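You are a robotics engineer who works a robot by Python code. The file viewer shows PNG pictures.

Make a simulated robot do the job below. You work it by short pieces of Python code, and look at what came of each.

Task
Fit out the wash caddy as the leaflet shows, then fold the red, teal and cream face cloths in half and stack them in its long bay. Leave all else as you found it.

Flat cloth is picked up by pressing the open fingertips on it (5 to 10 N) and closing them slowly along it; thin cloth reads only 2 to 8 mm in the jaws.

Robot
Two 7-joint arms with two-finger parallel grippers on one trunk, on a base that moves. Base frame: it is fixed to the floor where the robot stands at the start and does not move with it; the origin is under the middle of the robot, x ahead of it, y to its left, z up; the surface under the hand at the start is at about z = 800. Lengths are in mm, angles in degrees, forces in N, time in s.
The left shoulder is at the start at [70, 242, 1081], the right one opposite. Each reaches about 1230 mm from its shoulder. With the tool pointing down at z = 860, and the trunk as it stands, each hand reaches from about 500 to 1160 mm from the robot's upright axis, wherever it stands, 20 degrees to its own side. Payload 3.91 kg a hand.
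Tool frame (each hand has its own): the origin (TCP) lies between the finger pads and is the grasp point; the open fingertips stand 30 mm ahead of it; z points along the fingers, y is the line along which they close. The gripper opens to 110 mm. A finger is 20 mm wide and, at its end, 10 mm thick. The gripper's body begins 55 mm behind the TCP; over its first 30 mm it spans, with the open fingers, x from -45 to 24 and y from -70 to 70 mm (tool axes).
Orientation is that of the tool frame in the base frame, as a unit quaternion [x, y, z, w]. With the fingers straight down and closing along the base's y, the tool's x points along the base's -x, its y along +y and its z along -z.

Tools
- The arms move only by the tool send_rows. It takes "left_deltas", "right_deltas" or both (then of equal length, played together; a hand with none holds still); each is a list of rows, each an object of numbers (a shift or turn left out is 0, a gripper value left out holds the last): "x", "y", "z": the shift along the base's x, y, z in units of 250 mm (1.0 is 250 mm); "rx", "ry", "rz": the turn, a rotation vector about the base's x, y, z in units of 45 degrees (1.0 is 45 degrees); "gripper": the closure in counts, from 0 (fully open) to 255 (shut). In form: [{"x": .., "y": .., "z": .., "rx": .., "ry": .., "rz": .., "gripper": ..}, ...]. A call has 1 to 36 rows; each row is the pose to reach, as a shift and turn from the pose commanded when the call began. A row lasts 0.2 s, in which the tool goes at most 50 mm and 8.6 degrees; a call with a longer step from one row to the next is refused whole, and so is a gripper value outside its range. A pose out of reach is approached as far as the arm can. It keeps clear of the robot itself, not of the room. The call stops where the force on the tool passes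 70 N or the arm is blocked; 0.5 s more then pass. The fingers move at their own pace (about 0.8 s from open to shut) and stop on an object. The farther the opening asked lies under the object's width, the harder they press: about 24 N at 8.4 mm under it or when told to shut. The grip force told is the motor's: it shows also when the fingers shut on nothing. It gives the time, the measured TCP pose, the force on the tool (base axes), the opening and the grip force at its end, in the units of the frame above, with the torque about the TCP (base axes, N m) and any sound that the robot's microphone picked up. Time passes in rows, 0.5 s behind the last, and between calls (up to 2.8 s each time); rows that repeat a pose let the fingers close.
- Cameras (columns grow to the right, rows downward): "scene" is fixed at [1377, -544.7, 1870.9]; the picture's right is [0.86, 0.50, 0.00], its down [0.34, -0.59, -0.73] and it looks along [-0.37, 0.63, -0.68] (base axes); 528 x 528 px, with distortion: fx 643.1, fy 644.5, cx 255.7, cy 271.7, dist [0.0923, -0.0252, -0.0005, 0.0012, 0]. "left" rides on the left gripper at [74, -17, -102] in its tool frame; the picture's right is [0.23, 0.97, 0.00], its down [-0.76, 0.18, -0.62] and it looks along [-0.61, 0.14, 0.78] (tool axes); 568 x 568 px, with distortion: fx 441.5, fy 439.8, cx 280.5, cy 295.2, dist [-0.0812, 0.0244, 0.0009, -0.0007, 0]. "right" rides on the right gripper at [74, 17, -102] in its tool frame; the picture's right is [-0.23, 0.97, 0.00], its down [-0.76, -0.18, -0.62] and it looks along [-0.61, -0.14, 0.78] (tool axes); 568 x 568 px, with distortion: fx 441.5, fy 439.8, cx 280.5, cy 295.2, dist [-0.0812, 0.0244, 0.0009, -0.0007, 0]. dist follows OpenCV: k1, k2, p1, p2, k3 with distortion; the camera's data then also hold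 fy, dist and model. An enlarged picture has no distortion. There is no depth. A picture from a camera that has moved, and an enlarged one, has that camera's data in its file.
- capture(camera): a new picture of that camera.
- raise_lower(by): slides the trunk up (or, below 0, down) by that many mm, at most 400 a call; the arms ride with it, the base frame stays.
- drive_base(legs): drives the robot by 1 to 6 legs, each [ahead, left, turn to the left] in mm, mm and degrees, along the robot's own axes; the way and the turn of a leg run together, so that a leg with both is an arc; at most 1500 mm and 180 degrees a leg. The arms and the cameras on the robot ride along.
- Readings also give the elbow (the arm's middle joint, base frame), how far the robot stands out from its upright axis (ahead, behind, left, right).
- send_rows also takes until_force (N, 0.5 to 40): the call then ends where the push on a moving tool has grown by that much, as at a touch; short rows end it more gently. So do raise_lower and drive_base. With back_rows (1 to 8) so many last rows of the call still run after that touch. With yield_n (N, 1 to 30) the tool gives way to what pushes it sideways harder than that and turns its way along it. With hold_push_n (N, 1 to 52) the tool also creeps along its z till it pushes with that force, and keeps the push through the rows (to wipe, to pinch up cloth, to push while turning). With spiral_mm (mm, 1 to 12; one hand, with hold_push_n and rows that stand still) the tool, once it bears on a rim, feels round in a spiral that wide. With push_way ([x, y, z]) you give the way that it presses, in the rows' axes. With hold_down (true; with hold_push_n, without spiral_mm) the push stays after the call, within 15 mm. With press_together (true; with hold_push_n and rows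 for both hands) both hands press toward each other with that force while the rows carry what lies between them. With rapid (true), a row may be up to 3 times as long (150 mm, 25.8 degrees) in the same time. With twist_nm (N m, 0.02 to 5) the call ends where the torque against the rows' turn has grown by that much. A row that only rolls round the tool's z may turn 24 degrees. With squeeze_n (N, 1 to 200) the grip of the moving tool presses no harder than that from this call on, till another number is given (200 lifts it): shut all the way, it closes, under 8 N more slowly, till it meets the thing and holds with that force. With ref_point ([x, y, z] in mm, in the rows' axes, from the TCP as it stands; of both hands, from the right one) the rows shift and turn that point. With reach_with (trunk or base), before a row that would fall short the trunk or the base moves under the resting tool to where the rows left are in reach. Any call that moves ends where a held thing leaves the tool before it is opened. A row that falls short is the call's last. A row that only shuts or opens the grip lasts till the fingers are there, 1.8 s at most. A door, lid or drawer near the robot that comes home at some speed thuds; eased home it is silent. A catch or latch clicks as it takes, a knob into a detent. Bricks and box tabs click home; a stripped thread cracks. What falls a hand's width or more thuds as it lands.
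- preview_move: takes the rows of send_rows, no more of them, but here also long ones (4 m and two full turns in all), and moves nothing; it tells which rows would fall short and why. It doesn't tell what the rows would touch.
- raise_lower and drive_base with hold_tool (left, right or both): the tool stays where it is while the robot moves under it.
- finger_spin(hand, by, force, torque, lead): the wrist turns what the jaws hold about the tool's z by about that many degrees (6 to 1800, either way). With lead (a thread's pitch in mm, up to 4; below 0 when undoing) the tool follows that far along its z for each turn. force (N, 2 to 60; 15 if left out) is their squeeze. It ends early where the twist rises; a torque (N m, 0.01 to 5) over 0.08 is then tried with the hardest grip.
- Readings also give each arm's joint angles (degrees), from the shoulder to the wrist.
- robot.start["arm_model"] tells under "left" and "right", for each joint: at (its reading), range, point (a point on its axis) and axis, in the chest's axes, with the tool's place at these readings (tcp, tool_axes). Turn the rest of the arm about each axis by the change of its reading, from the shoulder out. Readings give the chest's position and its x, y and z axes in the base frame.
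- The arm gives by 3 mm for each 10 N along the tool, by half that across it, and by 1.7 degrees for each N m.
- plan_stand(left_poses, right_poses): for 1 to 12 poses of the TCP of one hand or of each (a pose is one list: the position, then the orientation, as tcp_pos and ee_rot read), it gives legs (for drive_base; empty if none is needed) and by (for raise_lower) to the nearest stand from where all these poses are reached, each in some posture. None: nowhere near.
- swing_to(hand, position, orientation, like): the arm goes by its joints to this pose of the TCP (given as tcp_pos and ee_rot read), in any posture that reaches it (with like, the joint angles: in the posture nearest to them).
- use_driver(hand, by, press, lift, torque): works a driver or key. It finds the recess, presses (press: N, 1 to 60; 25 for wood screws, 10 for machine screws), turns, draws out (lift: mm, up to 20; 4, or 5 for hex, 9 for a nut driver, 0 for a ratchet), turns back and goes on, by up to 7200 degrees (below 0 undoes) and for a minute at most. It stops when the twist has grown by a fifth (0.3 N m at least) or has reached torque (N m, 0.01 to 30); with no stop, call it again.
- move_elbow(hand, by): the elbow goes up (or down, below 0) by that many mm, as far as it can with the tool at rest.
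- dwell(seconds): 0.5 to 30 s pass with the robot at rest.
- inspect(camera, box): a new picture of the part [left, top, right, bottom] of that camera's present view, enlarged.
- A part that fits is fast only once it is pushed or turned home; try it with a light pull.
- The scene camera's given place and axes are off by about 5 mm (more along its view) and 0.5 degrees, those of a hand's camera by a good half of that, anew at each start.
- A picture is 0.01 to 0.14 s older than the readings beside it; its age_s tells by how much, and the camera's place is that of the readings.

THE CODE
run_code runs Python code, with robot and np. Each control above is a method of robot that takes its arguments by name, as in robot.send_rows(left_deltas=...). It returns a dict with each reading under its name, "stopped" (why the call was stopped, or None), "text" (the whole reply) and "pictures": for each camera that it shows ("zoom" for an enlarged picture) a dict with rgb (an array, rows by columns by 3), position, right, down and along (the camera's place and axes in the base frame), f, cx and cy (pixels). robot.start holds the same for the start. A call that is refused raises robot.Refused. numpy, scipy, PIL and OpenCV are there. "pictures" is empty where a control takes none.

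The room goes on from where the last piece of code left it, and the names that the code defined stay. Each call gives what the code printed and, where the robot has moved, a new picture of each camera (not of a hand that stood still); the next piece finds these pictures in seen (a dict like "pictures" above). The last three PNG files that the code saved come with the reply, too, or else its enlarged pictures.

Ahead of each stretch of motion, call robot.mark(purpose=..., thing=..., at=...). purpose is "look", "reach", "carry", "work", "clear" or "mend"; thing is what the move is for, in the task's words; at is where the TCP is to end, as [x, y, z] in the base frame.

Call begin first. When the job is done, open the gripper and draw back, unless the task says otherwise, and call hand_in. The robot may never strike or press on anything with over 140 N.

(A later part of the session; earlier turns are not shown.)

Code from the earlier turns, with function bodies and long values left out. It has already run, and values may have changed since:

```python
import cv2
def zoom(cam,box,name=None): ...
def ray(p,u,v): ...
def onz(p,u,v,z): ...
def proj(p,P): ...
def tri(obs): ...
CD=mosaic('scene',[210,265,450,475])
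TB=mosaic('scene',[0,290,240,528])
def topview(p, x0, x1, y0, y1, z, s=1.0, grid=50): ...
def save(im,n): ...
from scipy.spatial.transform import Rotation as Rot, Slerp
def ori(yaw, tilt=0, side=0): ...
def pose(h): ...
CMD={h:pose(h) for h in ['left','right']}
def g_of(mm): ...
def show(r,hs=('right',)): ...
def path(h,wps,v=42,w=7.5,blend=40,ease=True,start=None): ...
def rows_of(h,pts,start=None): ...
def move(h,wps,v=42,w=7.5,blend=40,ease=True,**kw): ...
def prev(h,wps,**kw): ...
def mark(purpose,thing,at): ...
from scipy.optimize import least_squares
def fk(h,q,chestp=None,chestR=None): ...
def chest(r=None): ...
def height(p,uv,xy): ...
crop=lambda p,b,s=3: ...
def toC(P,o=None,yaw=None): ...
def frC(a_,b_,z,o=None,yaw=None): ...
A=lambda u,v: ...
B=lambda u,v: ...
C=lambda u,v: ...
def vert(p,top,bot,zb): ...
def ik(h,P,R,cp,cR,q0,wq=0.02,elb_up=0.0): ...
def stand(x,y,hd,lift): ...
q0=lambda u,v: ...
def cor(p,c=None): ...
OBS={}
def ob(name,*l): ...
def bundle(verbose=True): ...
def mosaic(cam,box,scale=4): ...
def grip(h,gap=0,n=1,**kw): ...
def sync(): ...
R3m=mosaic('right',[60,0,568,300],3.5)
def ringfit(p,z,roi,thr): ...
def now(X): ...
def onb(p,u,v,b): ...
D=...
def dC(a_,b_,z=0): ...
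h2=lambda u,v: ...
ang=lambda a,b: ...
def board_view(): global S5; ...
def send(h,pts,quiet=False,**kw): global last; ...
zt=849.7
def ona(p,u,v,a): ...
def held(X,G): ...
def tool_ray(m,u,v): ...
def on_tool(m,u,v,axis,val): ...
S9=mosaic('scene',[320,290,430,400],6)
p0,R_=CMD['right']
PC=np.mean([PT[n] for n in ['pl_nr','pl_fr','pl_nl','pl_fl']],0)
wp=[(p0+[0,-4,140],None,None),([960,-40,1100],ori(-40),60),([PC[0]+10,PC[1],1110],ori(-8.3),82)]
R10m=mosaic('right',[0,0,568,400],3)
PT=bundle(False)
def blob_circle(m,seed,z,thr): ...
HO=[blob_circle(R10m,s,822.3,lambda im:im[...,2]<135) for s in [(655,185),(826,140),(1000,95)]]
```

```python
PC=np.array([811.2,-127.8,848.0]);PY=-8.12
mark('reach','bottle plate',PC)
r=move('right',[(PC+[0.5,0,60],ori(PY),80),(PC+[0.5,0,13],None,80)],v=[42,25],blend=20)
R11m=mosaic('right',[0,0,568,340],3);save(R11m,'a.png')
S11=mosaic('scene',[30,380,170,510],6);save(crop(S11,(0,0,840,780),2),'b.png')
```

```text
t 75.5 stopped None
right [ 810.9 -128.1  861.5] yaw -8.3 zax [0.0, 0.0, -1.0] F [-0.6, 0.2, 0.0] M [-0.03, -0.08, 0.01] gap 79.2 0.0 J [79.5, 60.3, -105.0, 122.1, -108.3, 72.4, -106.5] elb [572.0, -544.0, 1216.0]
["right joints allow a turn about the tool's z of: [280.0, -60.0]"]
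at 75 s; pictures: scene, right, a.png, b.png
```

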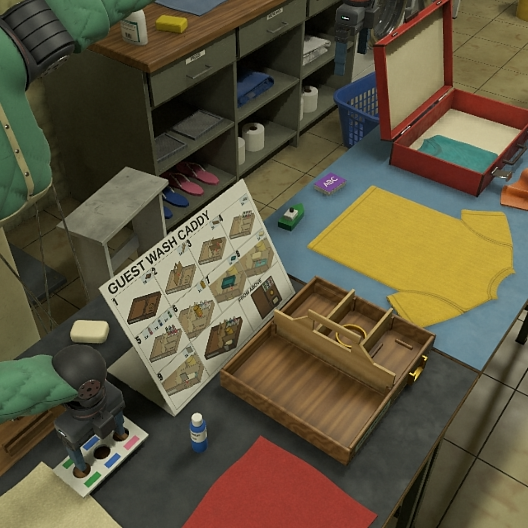

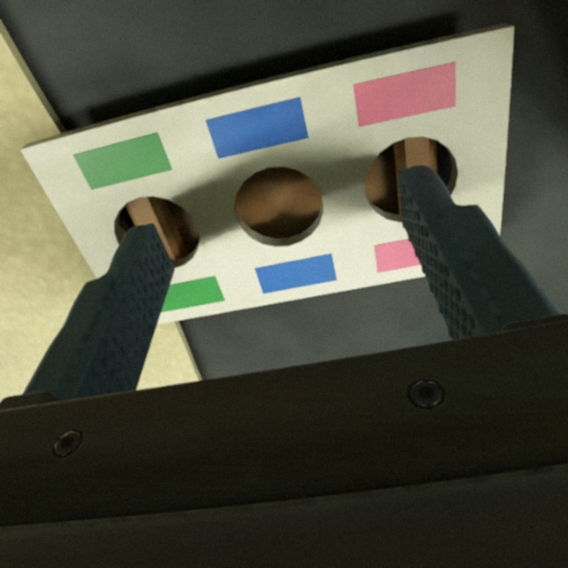

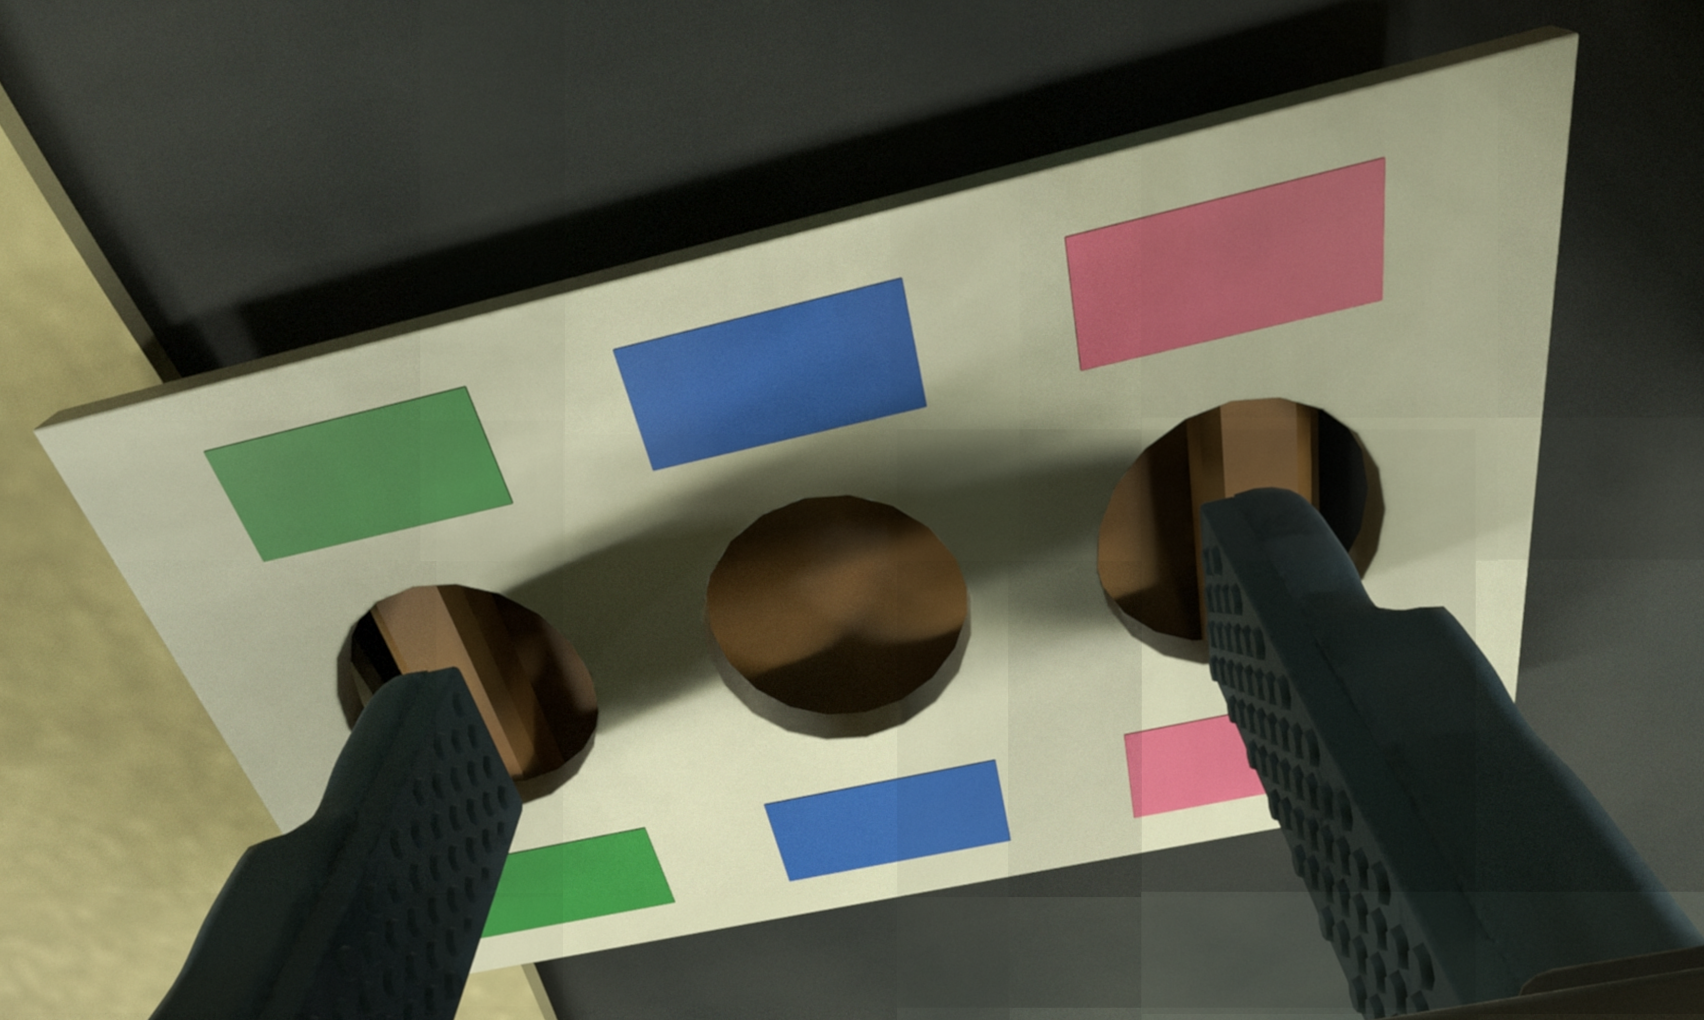

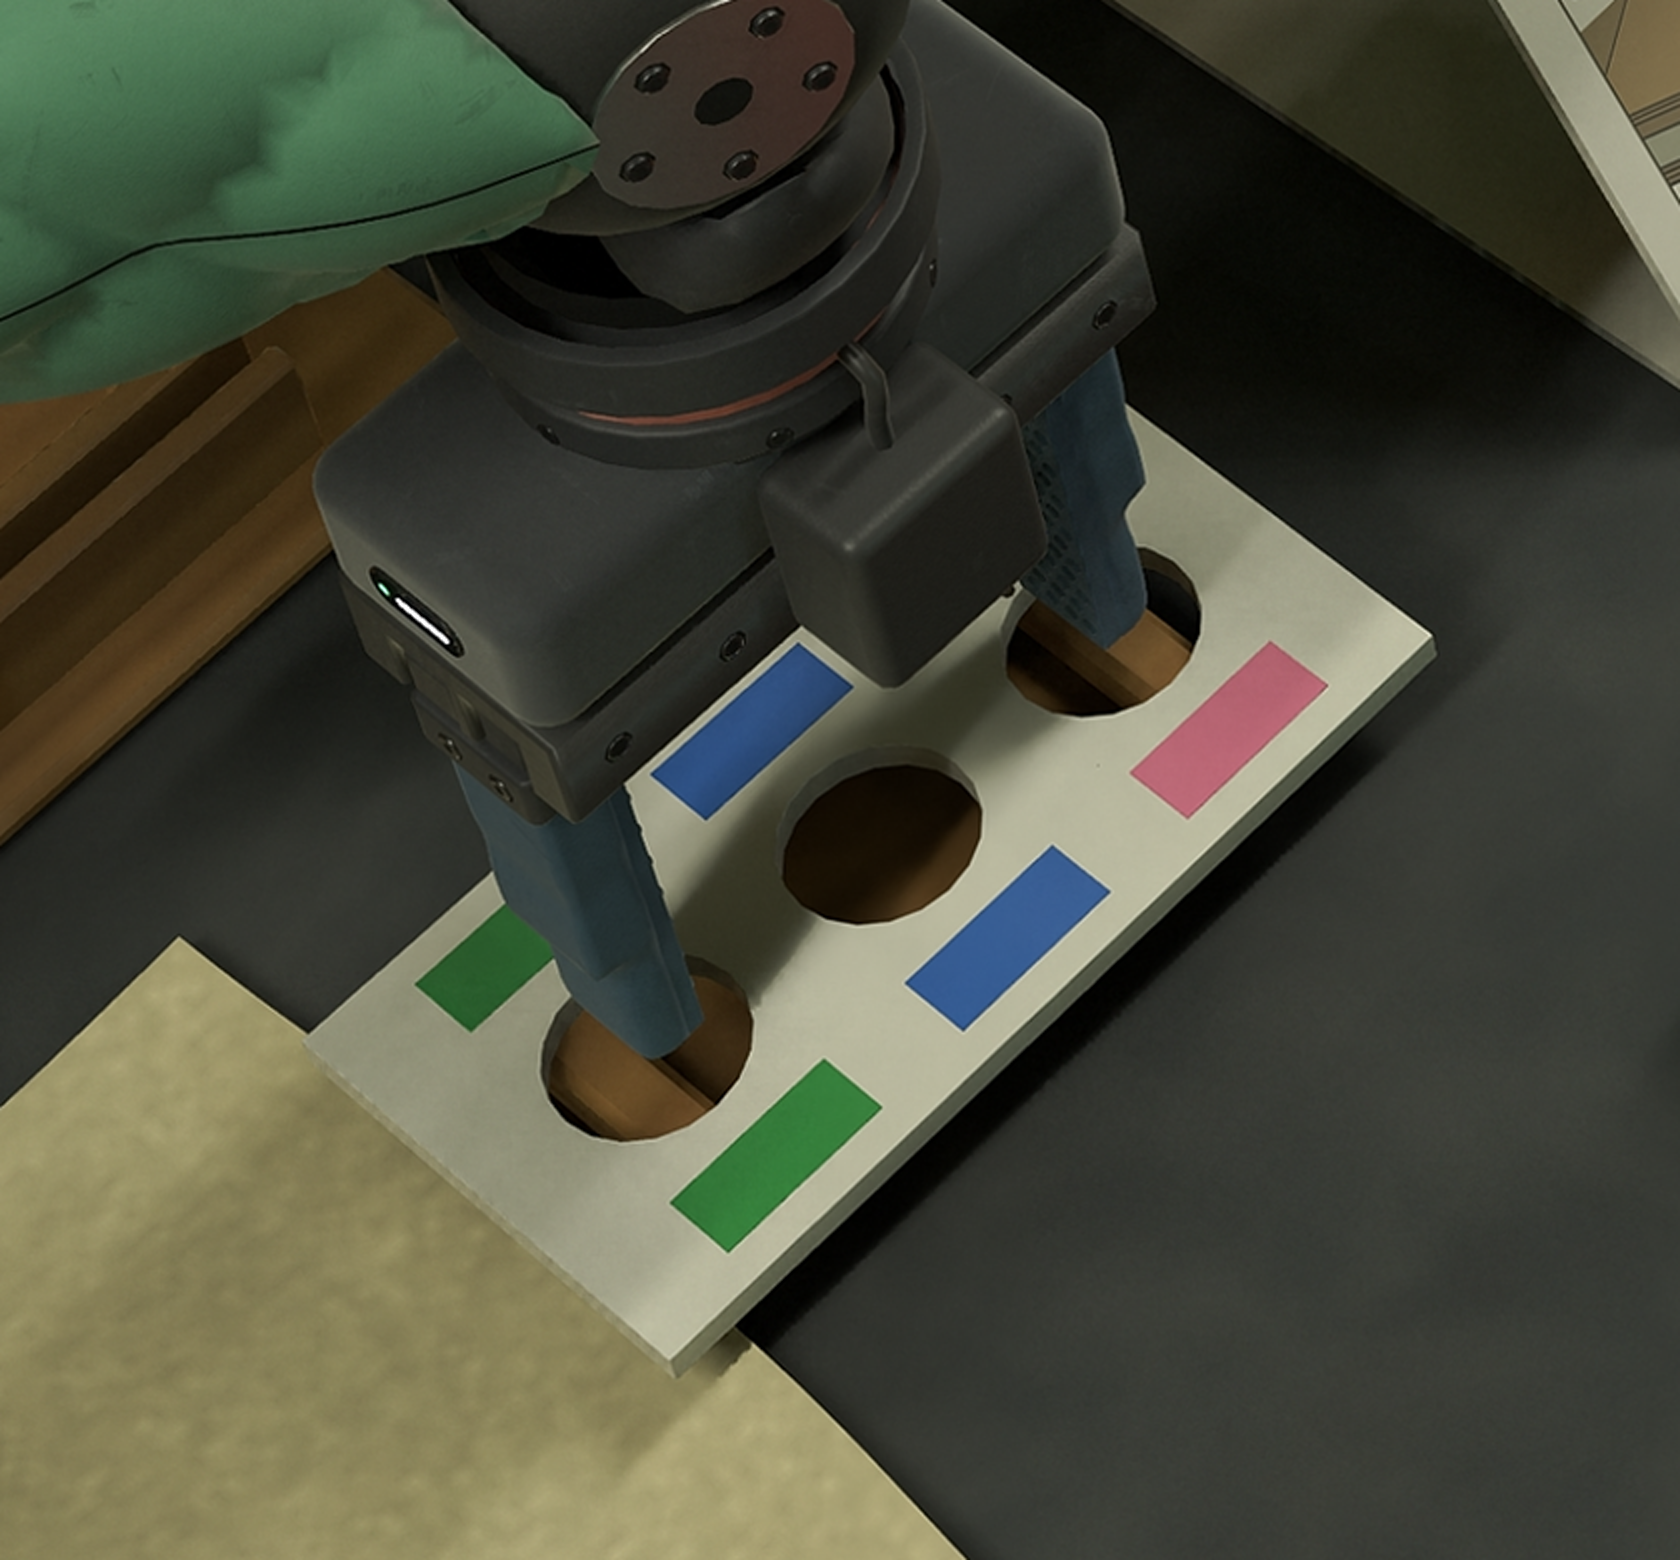

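```python
ob('pl_nr',(R11m,34,430));ob('pl_nl',(R11m,1579,35));ob('g1',(R11m,204,451));ob('g2',(R11m,264,562));ob('g3',(R11m,513,503));ob('g4',(R11m,466,386));ob('p1',(R11m,1385,157));ob('p3',(R11m,1065,236));ob('b1',(R11m,613,349));ob('b2',(R11m,995,760));ob('b3',(R11m,790,881));ob('p4',(R11m,1134,817))
PT=bundle(False)
for n in ['pl_nr','pl_nl','g1','g3','p1','b2','c_d2rn1']:print(n,PT[n],tri([(cor(p),u,v) for p,u,v in OBS[n]])[1])
print('tips',[on_tool(R11m,*q,1,y) for q,y in [((456,667),-39.6),((522,805),-39.6),((1202,505),39.6)]])
p0,R_=CMD['right']
r=send('right',[(p0+[0.2,0.2,-dz],R_,None) for dz in [4,8,11,13,15,17,19]],until_force=4)
```

```text
scene [1.68, -1.28, 2.91, -0.27, 0.03, 0.12]
left [-0.02, -0.49, -2.59, 0.02, 0.06, -0.05]
right [1.27, 0.85, 4.5, -0.02, -0.1, -0.08]
pl_nr [ 759.3 -198.3  822.2] [0.1, 0.3, 0.2, 0.1, 0.3, 0.1]
pl_nl [781.4 -45.  822.3] [0.2, 0.2, 0.3]
g1 [ 767.6 -182.8  822.5] [0.1, 0.1, 0.1, 0.1, 0.1]
g3 [ 784.4 -155.3  822.5] [0.1, 0.0, 0.3, 0.3, 0.2, 0.2]
p1 [784.8 -62.3 821.9] [0.2, 0.1, 0.3]
b2 [ 841.7 -116.8  813.7] [2.3, 6.4, 5.4, 1.2]
c_d2rn1 [1118.9  276.   849.8] [0.0, 0.0, 0.0]
tips [array([ 10. , -39.6,  27.6]), array([ -9.1, -39.6,  27.9]), array([13.2, 39.6, 21.4])]
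t 77.4 stopped stopped in row 7 (right hand): the force on the tool changed by as much as was asked; the commanded pose now lies on the row's line, as far along as the tool got
right [ 811.7 -126.9  845.8] yaw -8.3 zax [0.0, 0.0, -1.0] F [-0.6, 0.7, 0.6] M [-0.03, -0.06, 0.0] gap 79.2 0.1 J [78.2, 59.7, -105.3, 121.1, -109.4, 71.5, -106.4] elb [575.0, -541.0, 1208.0]
["right joints allow a turn about the tool's z of: [280.0, -60.0]", "stopped in row 7 (right hand): the force on the tool changed by as much as was asked; the commanded pose now lies on the row's line, as far along as the tool got"]
at 77 s; pictures: scene, right
```

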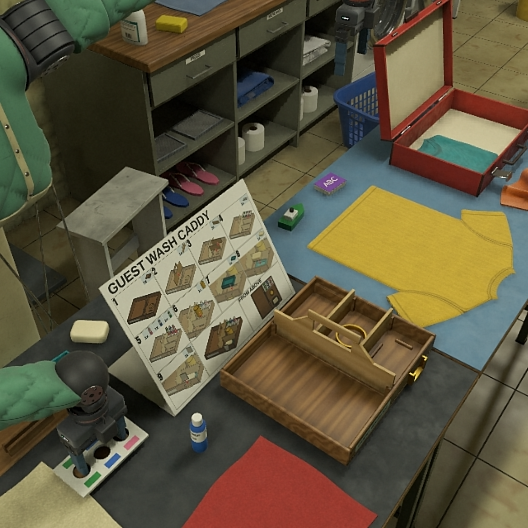

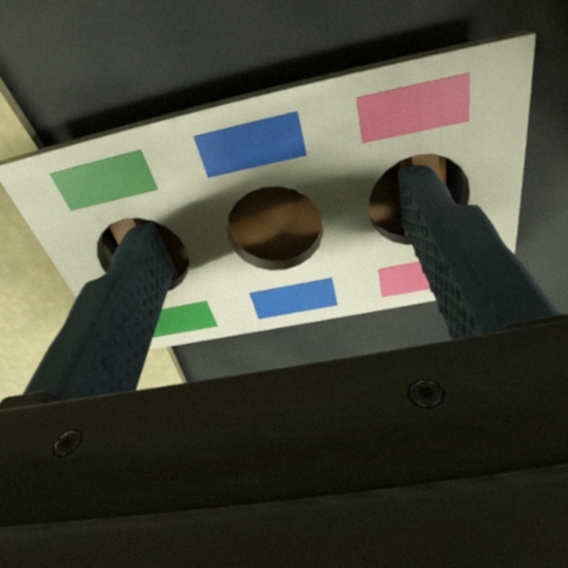

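```python
OBS['b2']=[o for o in OBS['b2'] if o[0] is TB or o[0] is R3m];PT=bundle(False)
p0,R_=CMD['right']
r=send('right',[(p0+[-0.3,-0.6,0.2],R_,None),(p0+[-0.3,-0.6,0.2],R_,55)])
r=grip('right',55)
G1=pose('right')
mark('carry','bottle plate',frC(50,262.6,866))
p0,R_=CMD['right']
r=move('right',[(p0+[0,0,30],None,None)],v=15)
R12m=mosaic('right',[0,0,568,380],3);save(R12m,'a.png')
```

```text
scene [2.35, -1.36, 3.01, -0.27, 0.0, 0.12]
left [-0.04, -0.55, -2.66, 0.03, 0.06, -0.06]
right [1.3, 0.86, 4.5, -0.01, -0.09, -0.09]
t 78.5 stopped None
right [ 811.4 -127.9  845.9] yaw -8.3 zax [0.0, 0.0, -1.0] F [-0.4, 0.6, 0.1] M [-0.1, -0.01, -0.01] gap 60.0 14.2 J [78.2, 59.8, -105.3, 121.2, -109.4, 71.5, -106.5] elb [575.0, -542.0, 1208.0]
["right joints allow a turn about the tool's z of: [280.0, -60.0]"]
t 78.8 stopped None
right [ 811.4 -127.9  845.9] yaw -8.3 zax [0.0, 0.0, -1.0] F [-0.3, 0.3, 0.1] M [-0.03, -0.04, 0.01] gap 60.0 14.0 J [78.2, 59.8, -105.3, 121.2, -109.4, 71.5, -106.5] elb [575.0, -542.0, 1208.0]
["right joints allow a turn about the tool's z of: [280.0, -60.0]"]
t 79.9 stopped None
right [ 811.3 -127.9  875.3] yaw -8.3 zax [0.0, 0.0, -1.0] F [-0.4, 0.3, -1.0] M [-0.04, -0.05, 0.01] gap 60.0 14.2 J [79.9, 60.7, -103.9, 122.7, -107.3, 73.6, -106.7] elb [570.0, -546.0, 1219.0]
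["right joints allow a turn about the tool's z of: [280.0, -60.0]"]
at 80 s; pictures: scene, right, a.png
```

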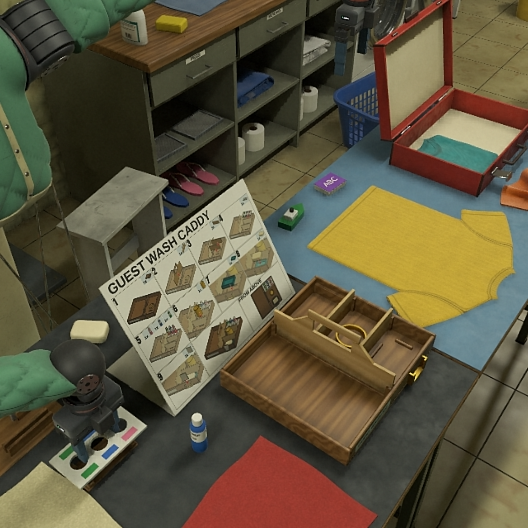

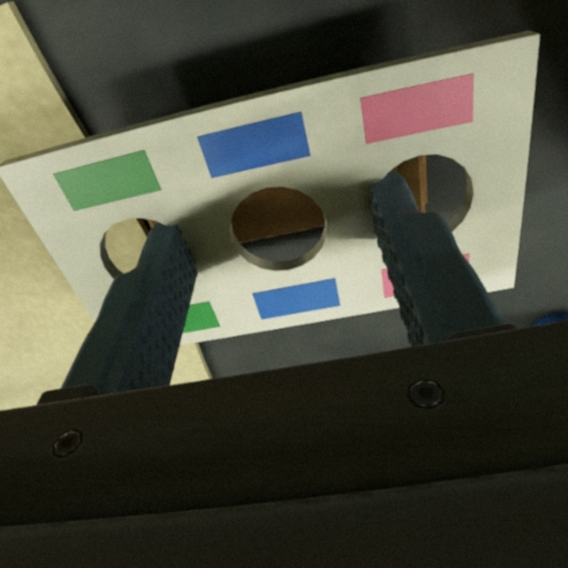

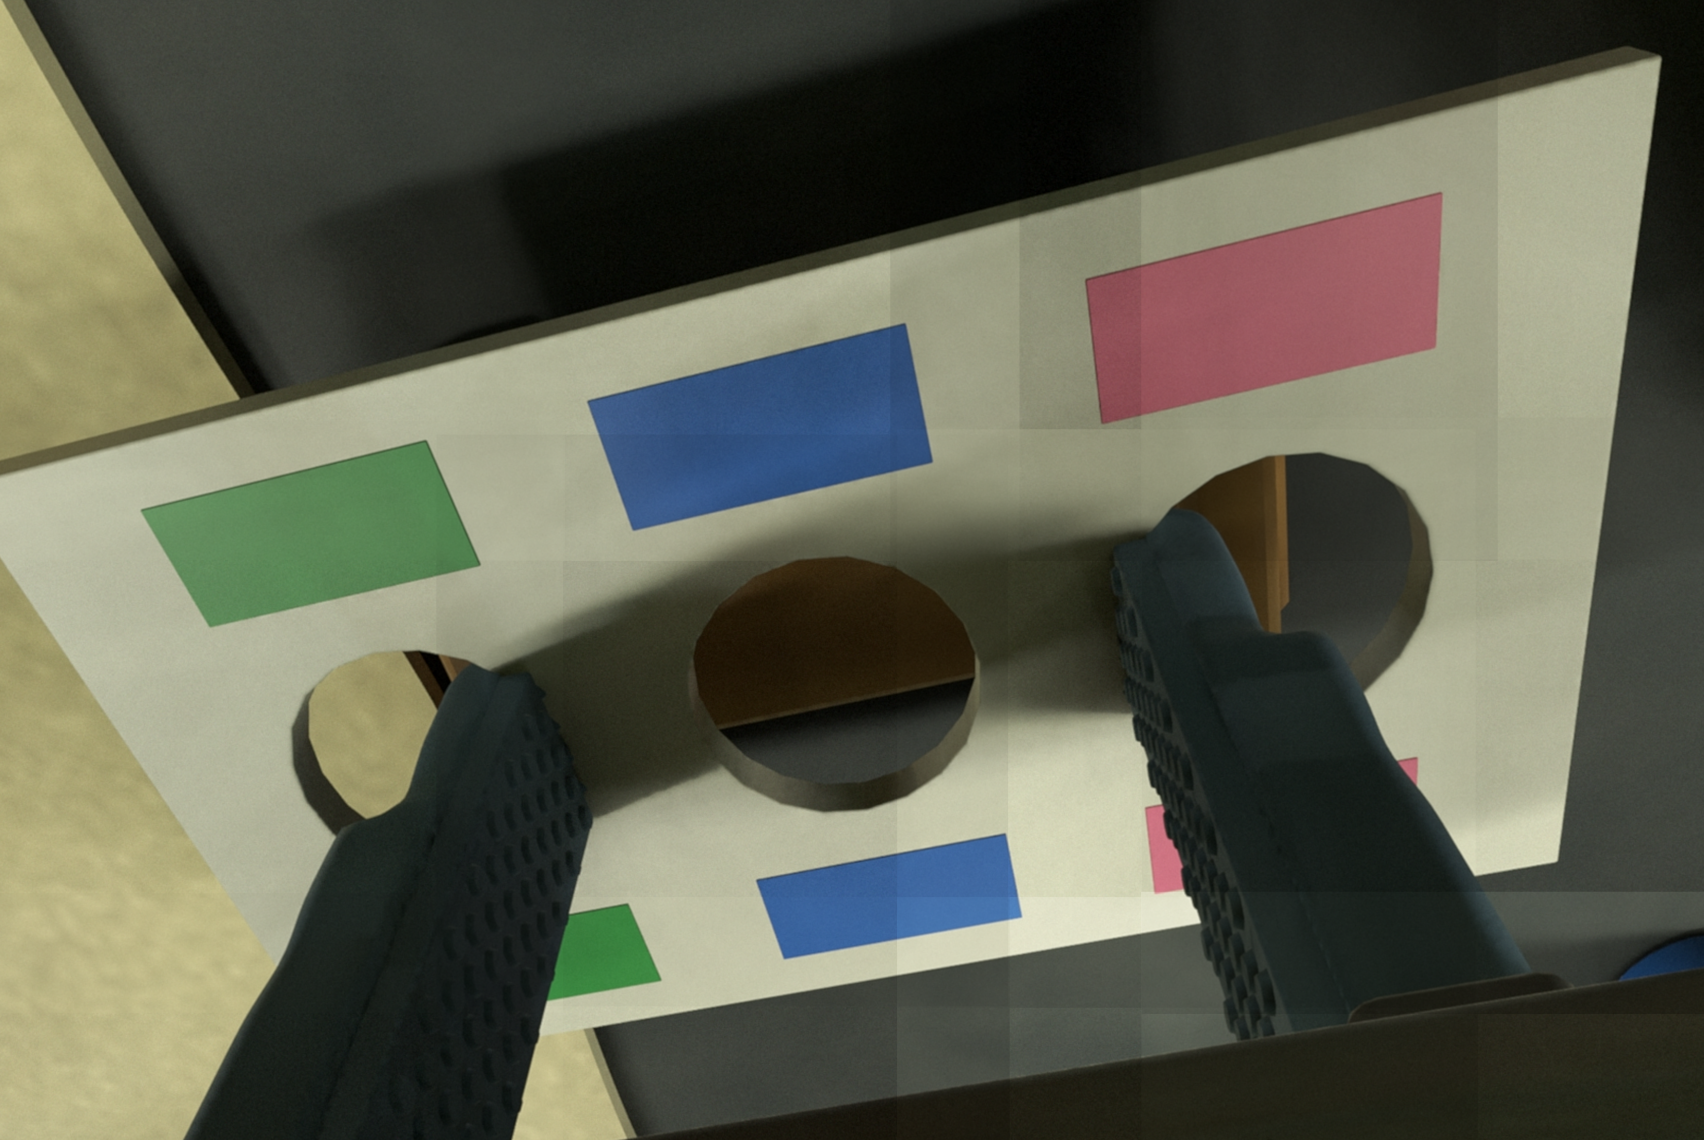

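```python
def pnp(m,names_uv,ref):
    c=cor(m);X=np.array([ref[n] for n,_ in names_uv]);uv=np.array([q for _,q in names_uv],float);c0=X.mean(0)
    f=lambda x:(proj(c,Rot.from_rotvec(x[3:]).apply(X-c0)+c0+x[:3])-uv).ravel()
    s=least_squares(f,np.r_[m['tool'][0]-G1[0],0,0,0]);print('res',np.abs(s.fun).max())
    return lambda P:Rot.from_rotvec(s.x[3:]).apply(np.array(P)-c0)+c0+s.x[:3]
PL0={n:PT[n].copy() for n in PT if n[:2] in ['pl'] or n in ['g1','g2','g3','g4','g5','g6','p1','p2','p3','p4','b1','b2','b3']}
T=pnp(R12m,[('pl_nl',(1661,57)),('pl_fl',(1558,861)),('g1',(141,510)),('g2',(210,627)),('g3',(480,565)),('g4',(427,441)),('p1',(1442,192)),('p3',(1086,279)),('b1',(587,401)),('b2',(1021,916)),('b3',(785,959))],PL0)
p,R=pose('right');PLT={n:R.inv().apply(T(PL0[n])-p) for n in ['pl_nr','pl_fr','pl_nl','pl_fl']};print(PLT)
c=cor(CD)
for n in ['hn_l','d1r_n','d1l_n']:print(n,[toC(onz(c,*q,zt))[:2] for q in D[n]])
T3=frC(50.0,262.6,890)
p0,_=CMD['right']
wp=[(p0+[0,0,90],None,None),([945,-100,1005],None,None),(T3+[0,0,115],ori(-7.1),None),(T3,None,None)]
r=move('right',wp,v=[30,40,42,28],blend=[40,70,45])
R13m=mosaic('right',[0,0,568,380],3);save(R13m,'a.png')
S13=mosaic('scene',[260,250,380,360],6);save(crop(S13,(0,0,720,660),2),'b.png')
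```

```text
res 5.886058869617727
{'pl_nr': array([ 41. , -77.1,  23.8]), 'pl_fr': array([-41.9, -76.8,  23.3]), 'pl_nl': array([41.5, 77.8, 23.1]), 'pl_fl': array([-41.6,  78. ,  23.8])}
hn_l [array([  7.1, 179.7]), array([  7.3, 184.3]), array([ 16.6, 183.9]), array([ 16.4, 179.5])]
d1r_n [array([ 92.2, 184. ]), array([ 92.2, 191.8]), array([ 96.2, 191.9]), array([ 96.2, 183.9])]
d1l_n [array([ 92.4, 333.4]), array([ 92.3, 341.1]), array([ 96.4, 341.1]), array([ 96.4, 333.2])]
t 85.5 stopped None
right [993.7 371.3 889.4] yaw -7.3 zax [-0.002, 0.004, -1.0] F [-0.2, 0.2, -1.0] M [-0.03, -0.03, 0.0] gap 60.0 14.1 J [81.0, 4.2, -98.9, 77.0, -97.0, 78.1, -98.5] elb [815.0, -95.0, 1190.0]
["right joints allow a turn about the tool's z of: [300.0, -70.0]"]
at 85 s; pictures: scene, right, a.png, b.png
```

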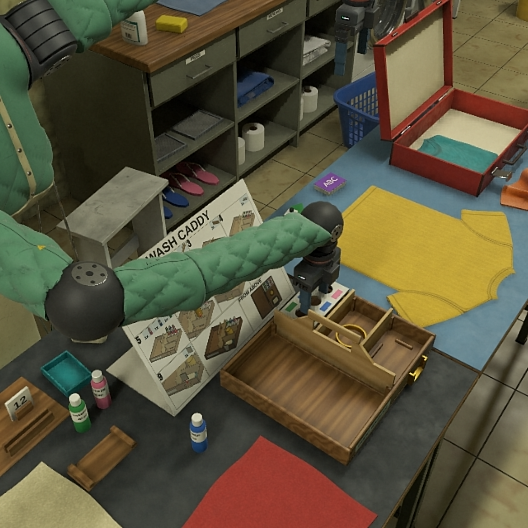

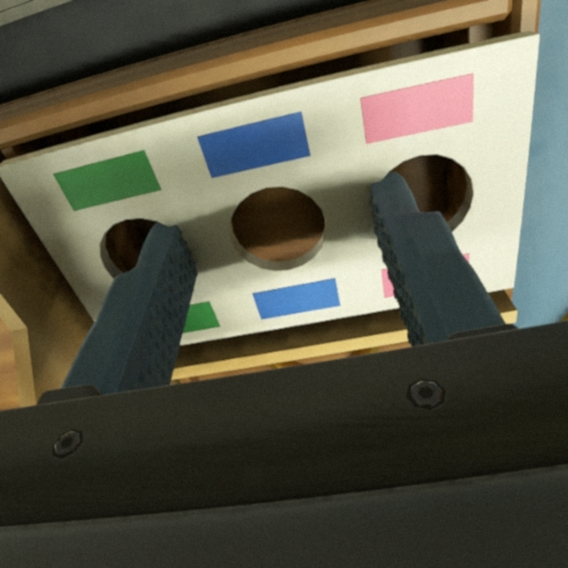

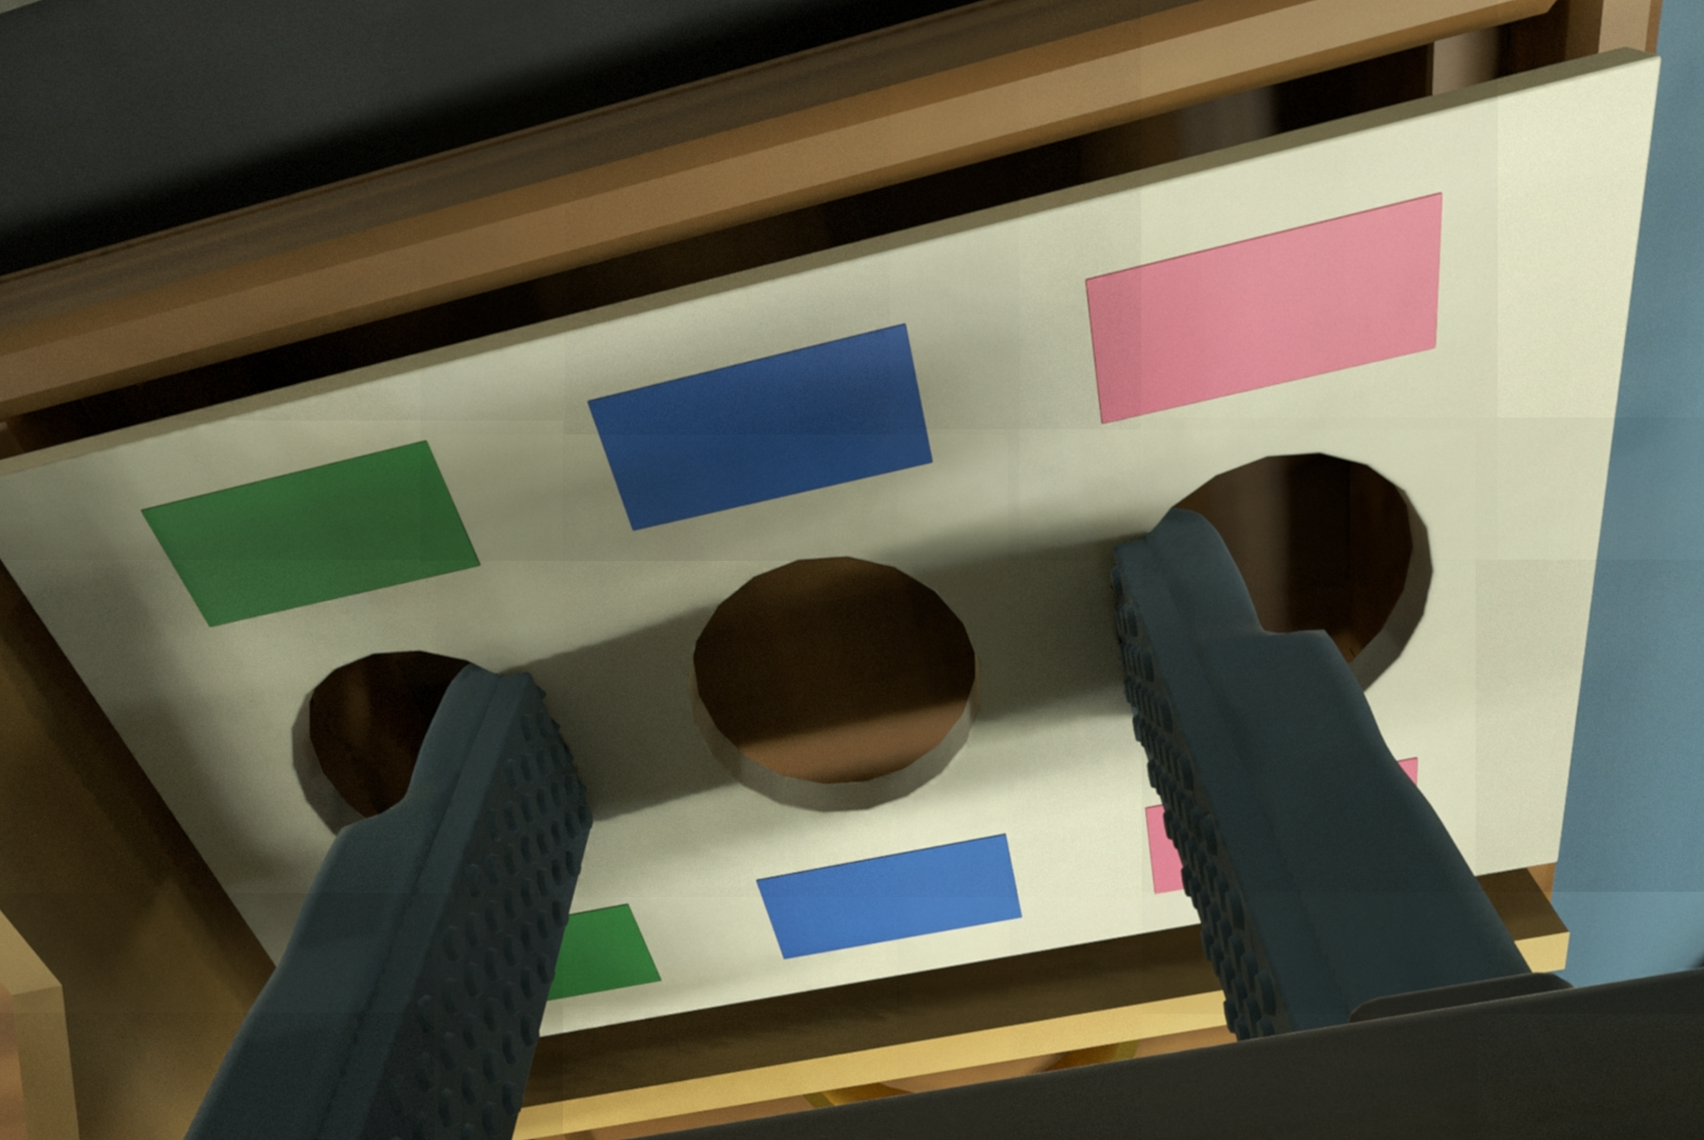

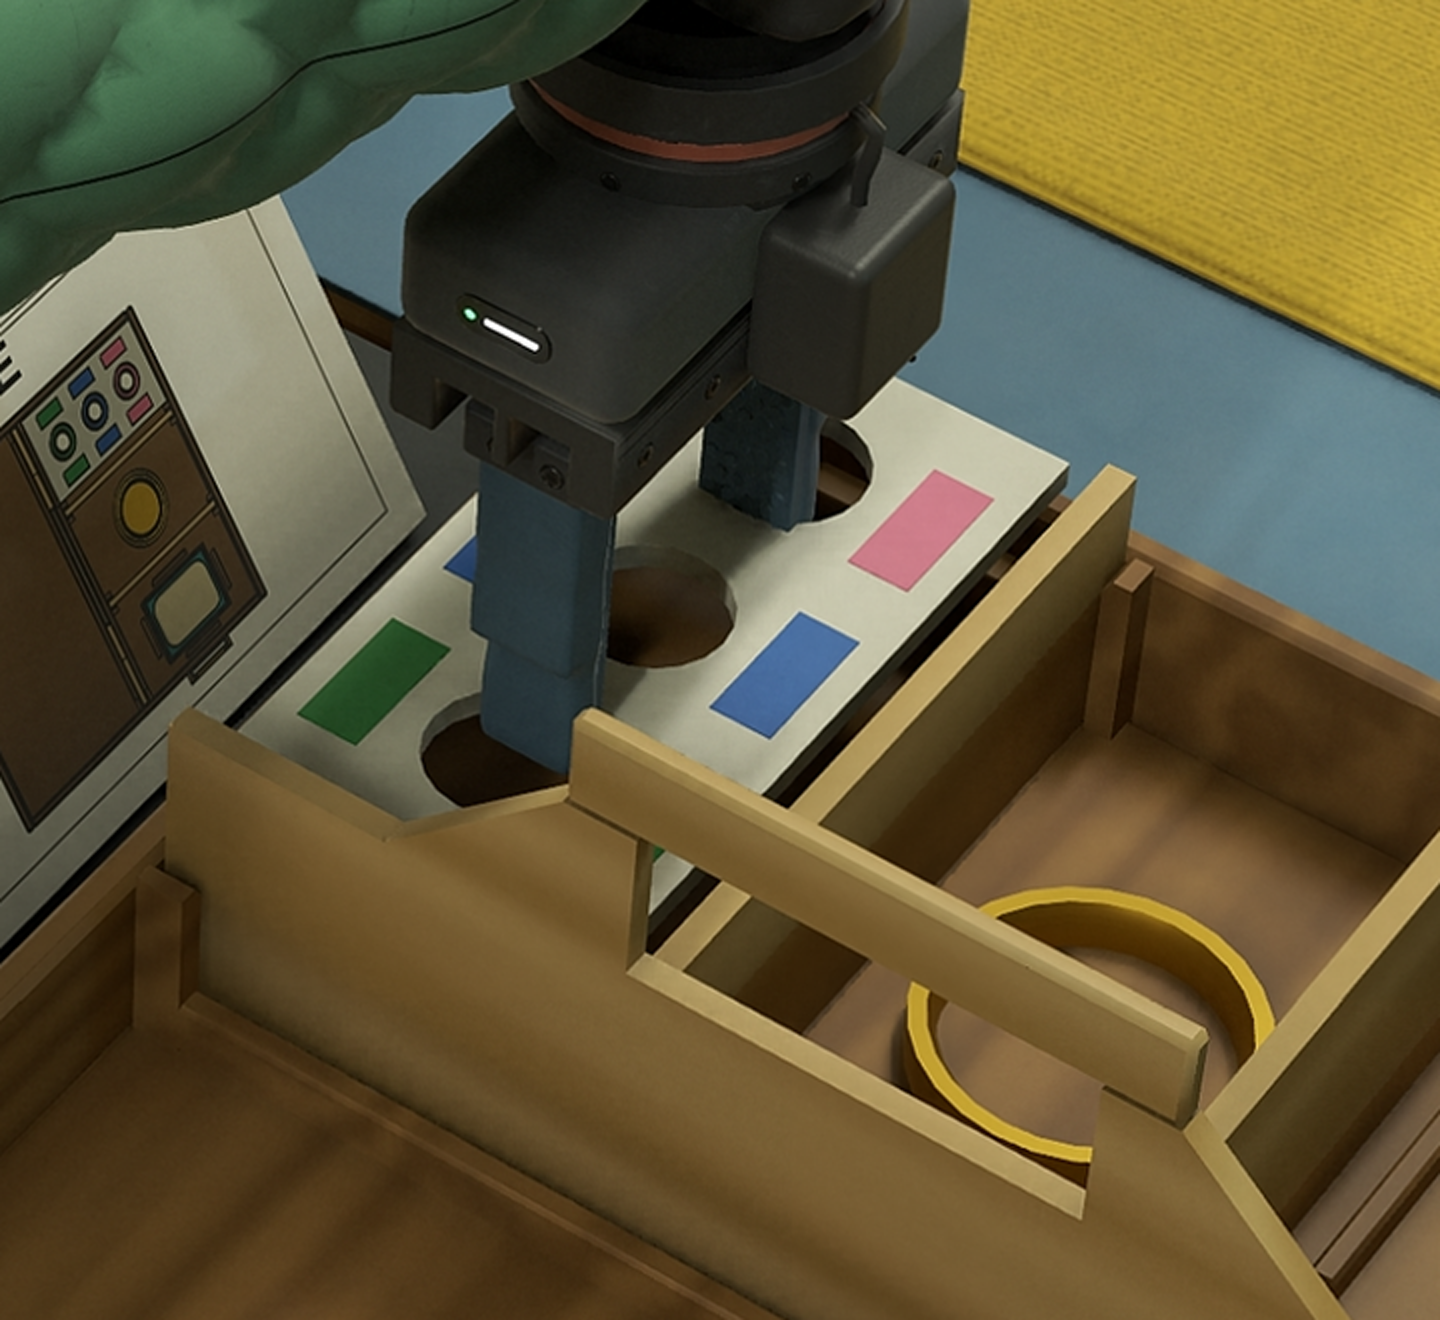

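```python
c=cor(R13m);p,R=pose('right');print('tcp',toC(p))
print('plate',{n:toC(R.apply(PLT[n])+p) for n in PLT})
print('plate scene',toC(onz(cor(S13),*h2(1068,464),p[2]-23.5)))
print('near wall inner',[toC(onz(c,*q,849.7)) for q in [(20,411),(700,236),(1400,48)]])
print('near wall top inner/outer',[toC(onz(c,*q,851.6)) for q in [(0,400),(700,215),(1400,33),(0,357),(700,168)]])
print('left wall',[toC(onz(c,*q,z)) for q,z in [((1568,25),849.7),((1602,25),851.6),((1648,25),851.6)]])
print('divider',[toC(onz(c,*q,869.8)) for q in [(1568,932),(1564,969),(522,1110),(1222,990)]])
save(cv2.convertScaleAbs(np.hstack([crop(R13m,(0,300,300,600),3),crop(R13m,(1400,0,1700,300),3)]),alpha=1.6),'a.png')
```

```text
tcp [ 50.2 262.7 889.4]
plate {'pl_nr': array([  8.9, 185.9, 865.4]), 'pl_fr': array([ 91.8, 185.8, 865.7]), 'pl_nl': array([  9. , 340.8, 866.7]), 'pl_fl': array([ 92. , 340.7, 865.8])}
plate scene [ 91.9 340.1 865.9]
near wall inner [array([  6.8, 185.5, 849.7]), array([  7.1, 260. , 849.7]), array([  6.7, 325.9, 849.7])]
near wall top inner/outer [array([  4.9, 185.5, 851.6]), array([  4.9, 260.8, 851.6]), array([  5.2, 325.2, 851.6]), array([  1.1, 188.1, 851.6]), array([  1.1, 262. , 851.6])]
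left wall [array([  8.4, 340.4, 849.7]), array([  8.7, 342.5, 851.6]), array([  9.6, 346.4, 851.6])]
divider [array([ 99.9, 340.9, 869.8]), array([106. , 341.1, 869.8]), array([100.4, 208.2, 869.8]), array([ 99.9, 300.4, 869.8])]
at 85 s; pictures: a.png
```

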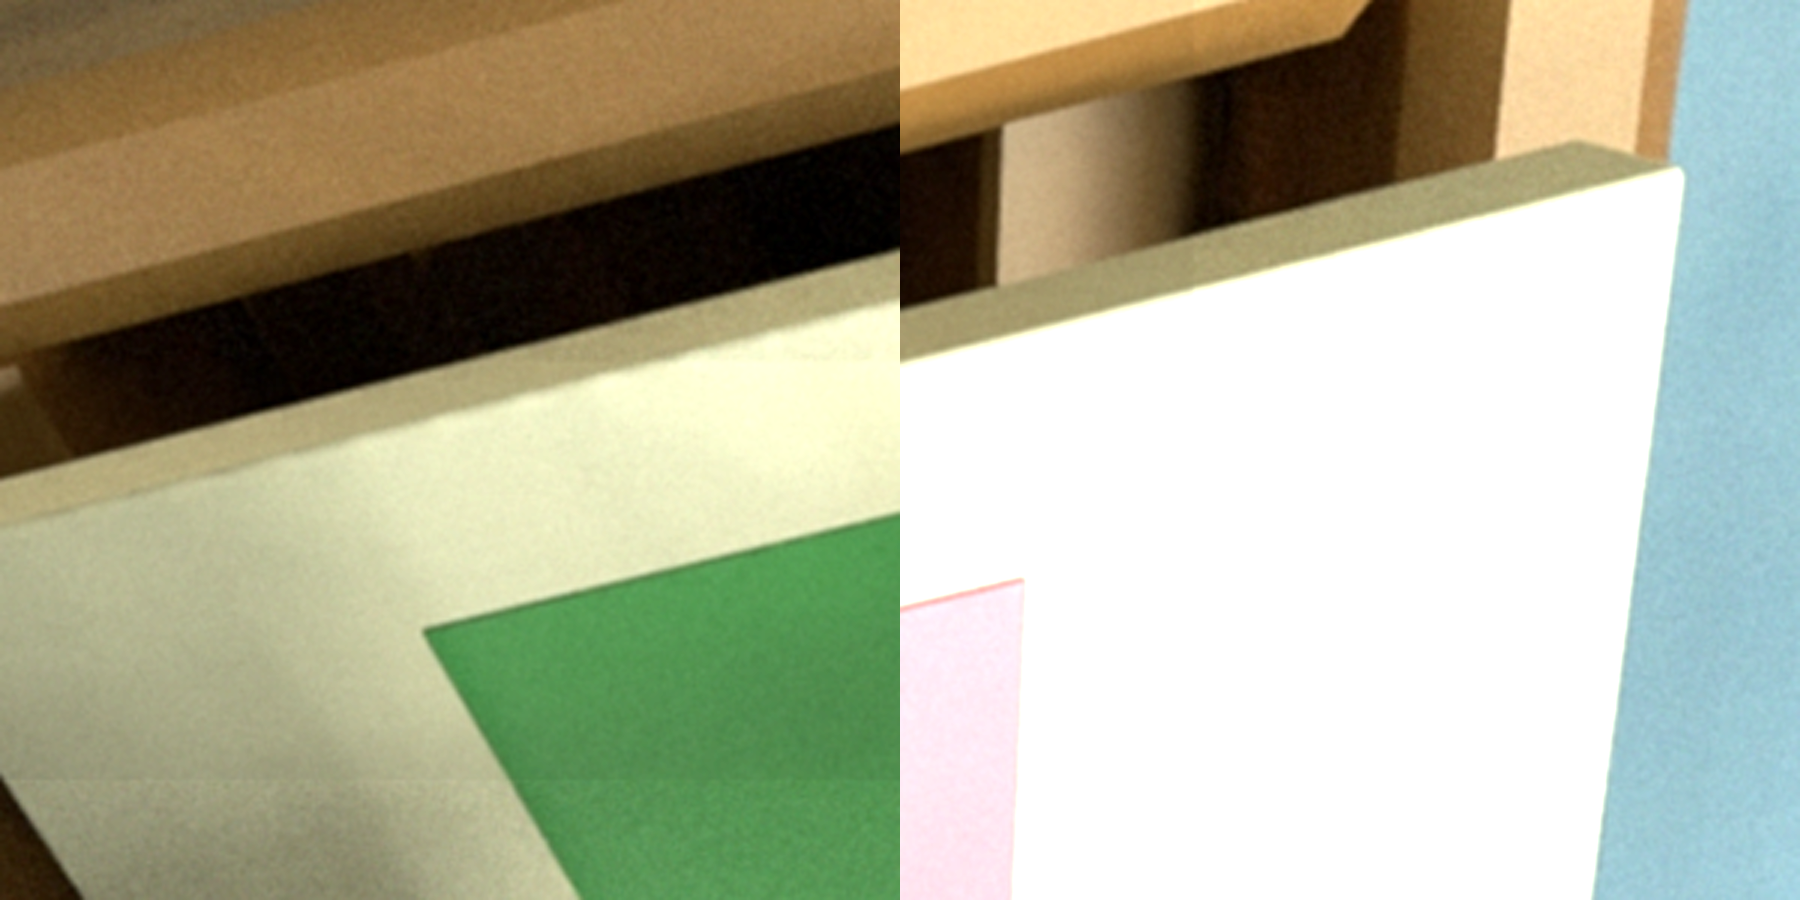

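```python
R_=ori(-7.1)
r=send('right',[(frC(49.6,261.5,z),R_,None) for z in [887,884]],quiet=True)
q=toC(pose('right')[0]);print(q)
e=np.array([49.4,261.8])-q[:2];e=np.where(np.abs(e)>0.35,e*0.7,0)
r=send('right',[(frC(49.6+e[0],261.5+e[1],z),R_,None) for z in [882.5,880.5,878.5,876,873,870,867,864,861]],until_force=4)
print(toC(pose('right')[0]))
S13=mosaic('scene',[260,250,380,360],6);save(crop(S13,(0,0,720,660),2),'b.png')
```

```text
[ 49.4 261.7 883.4]
t 88.5 stopped stopped in row 9 (right hand): the force on the tool changed by as much as was asked; the commanded pose now lies on the row's line, as far along as the tool got
right [993.1 370.5 865.7] yaw -7.3 zax [-0.002, 0.002, -1.0] F [0.1, 0.4, 0.3] M [-0.12, -0.07, 0.04] gap 60.0 14.2 J [79.7, 3.9, -99.8, 76.1, -97.9, 77.0, -98.8] elb [813.0, -93.0, 1178.0]
["right joints allow a turn about the tool's z of: [300.0, -70.0]", "stopped in row 9 (right hand): the force on the tool changed by as much as was asked; the commanded pose now lies on the row's line, as far along as the tool got"]
[ 49.7 261.9 865.7]
at 89 s; pictures: scene, right, b.png
```

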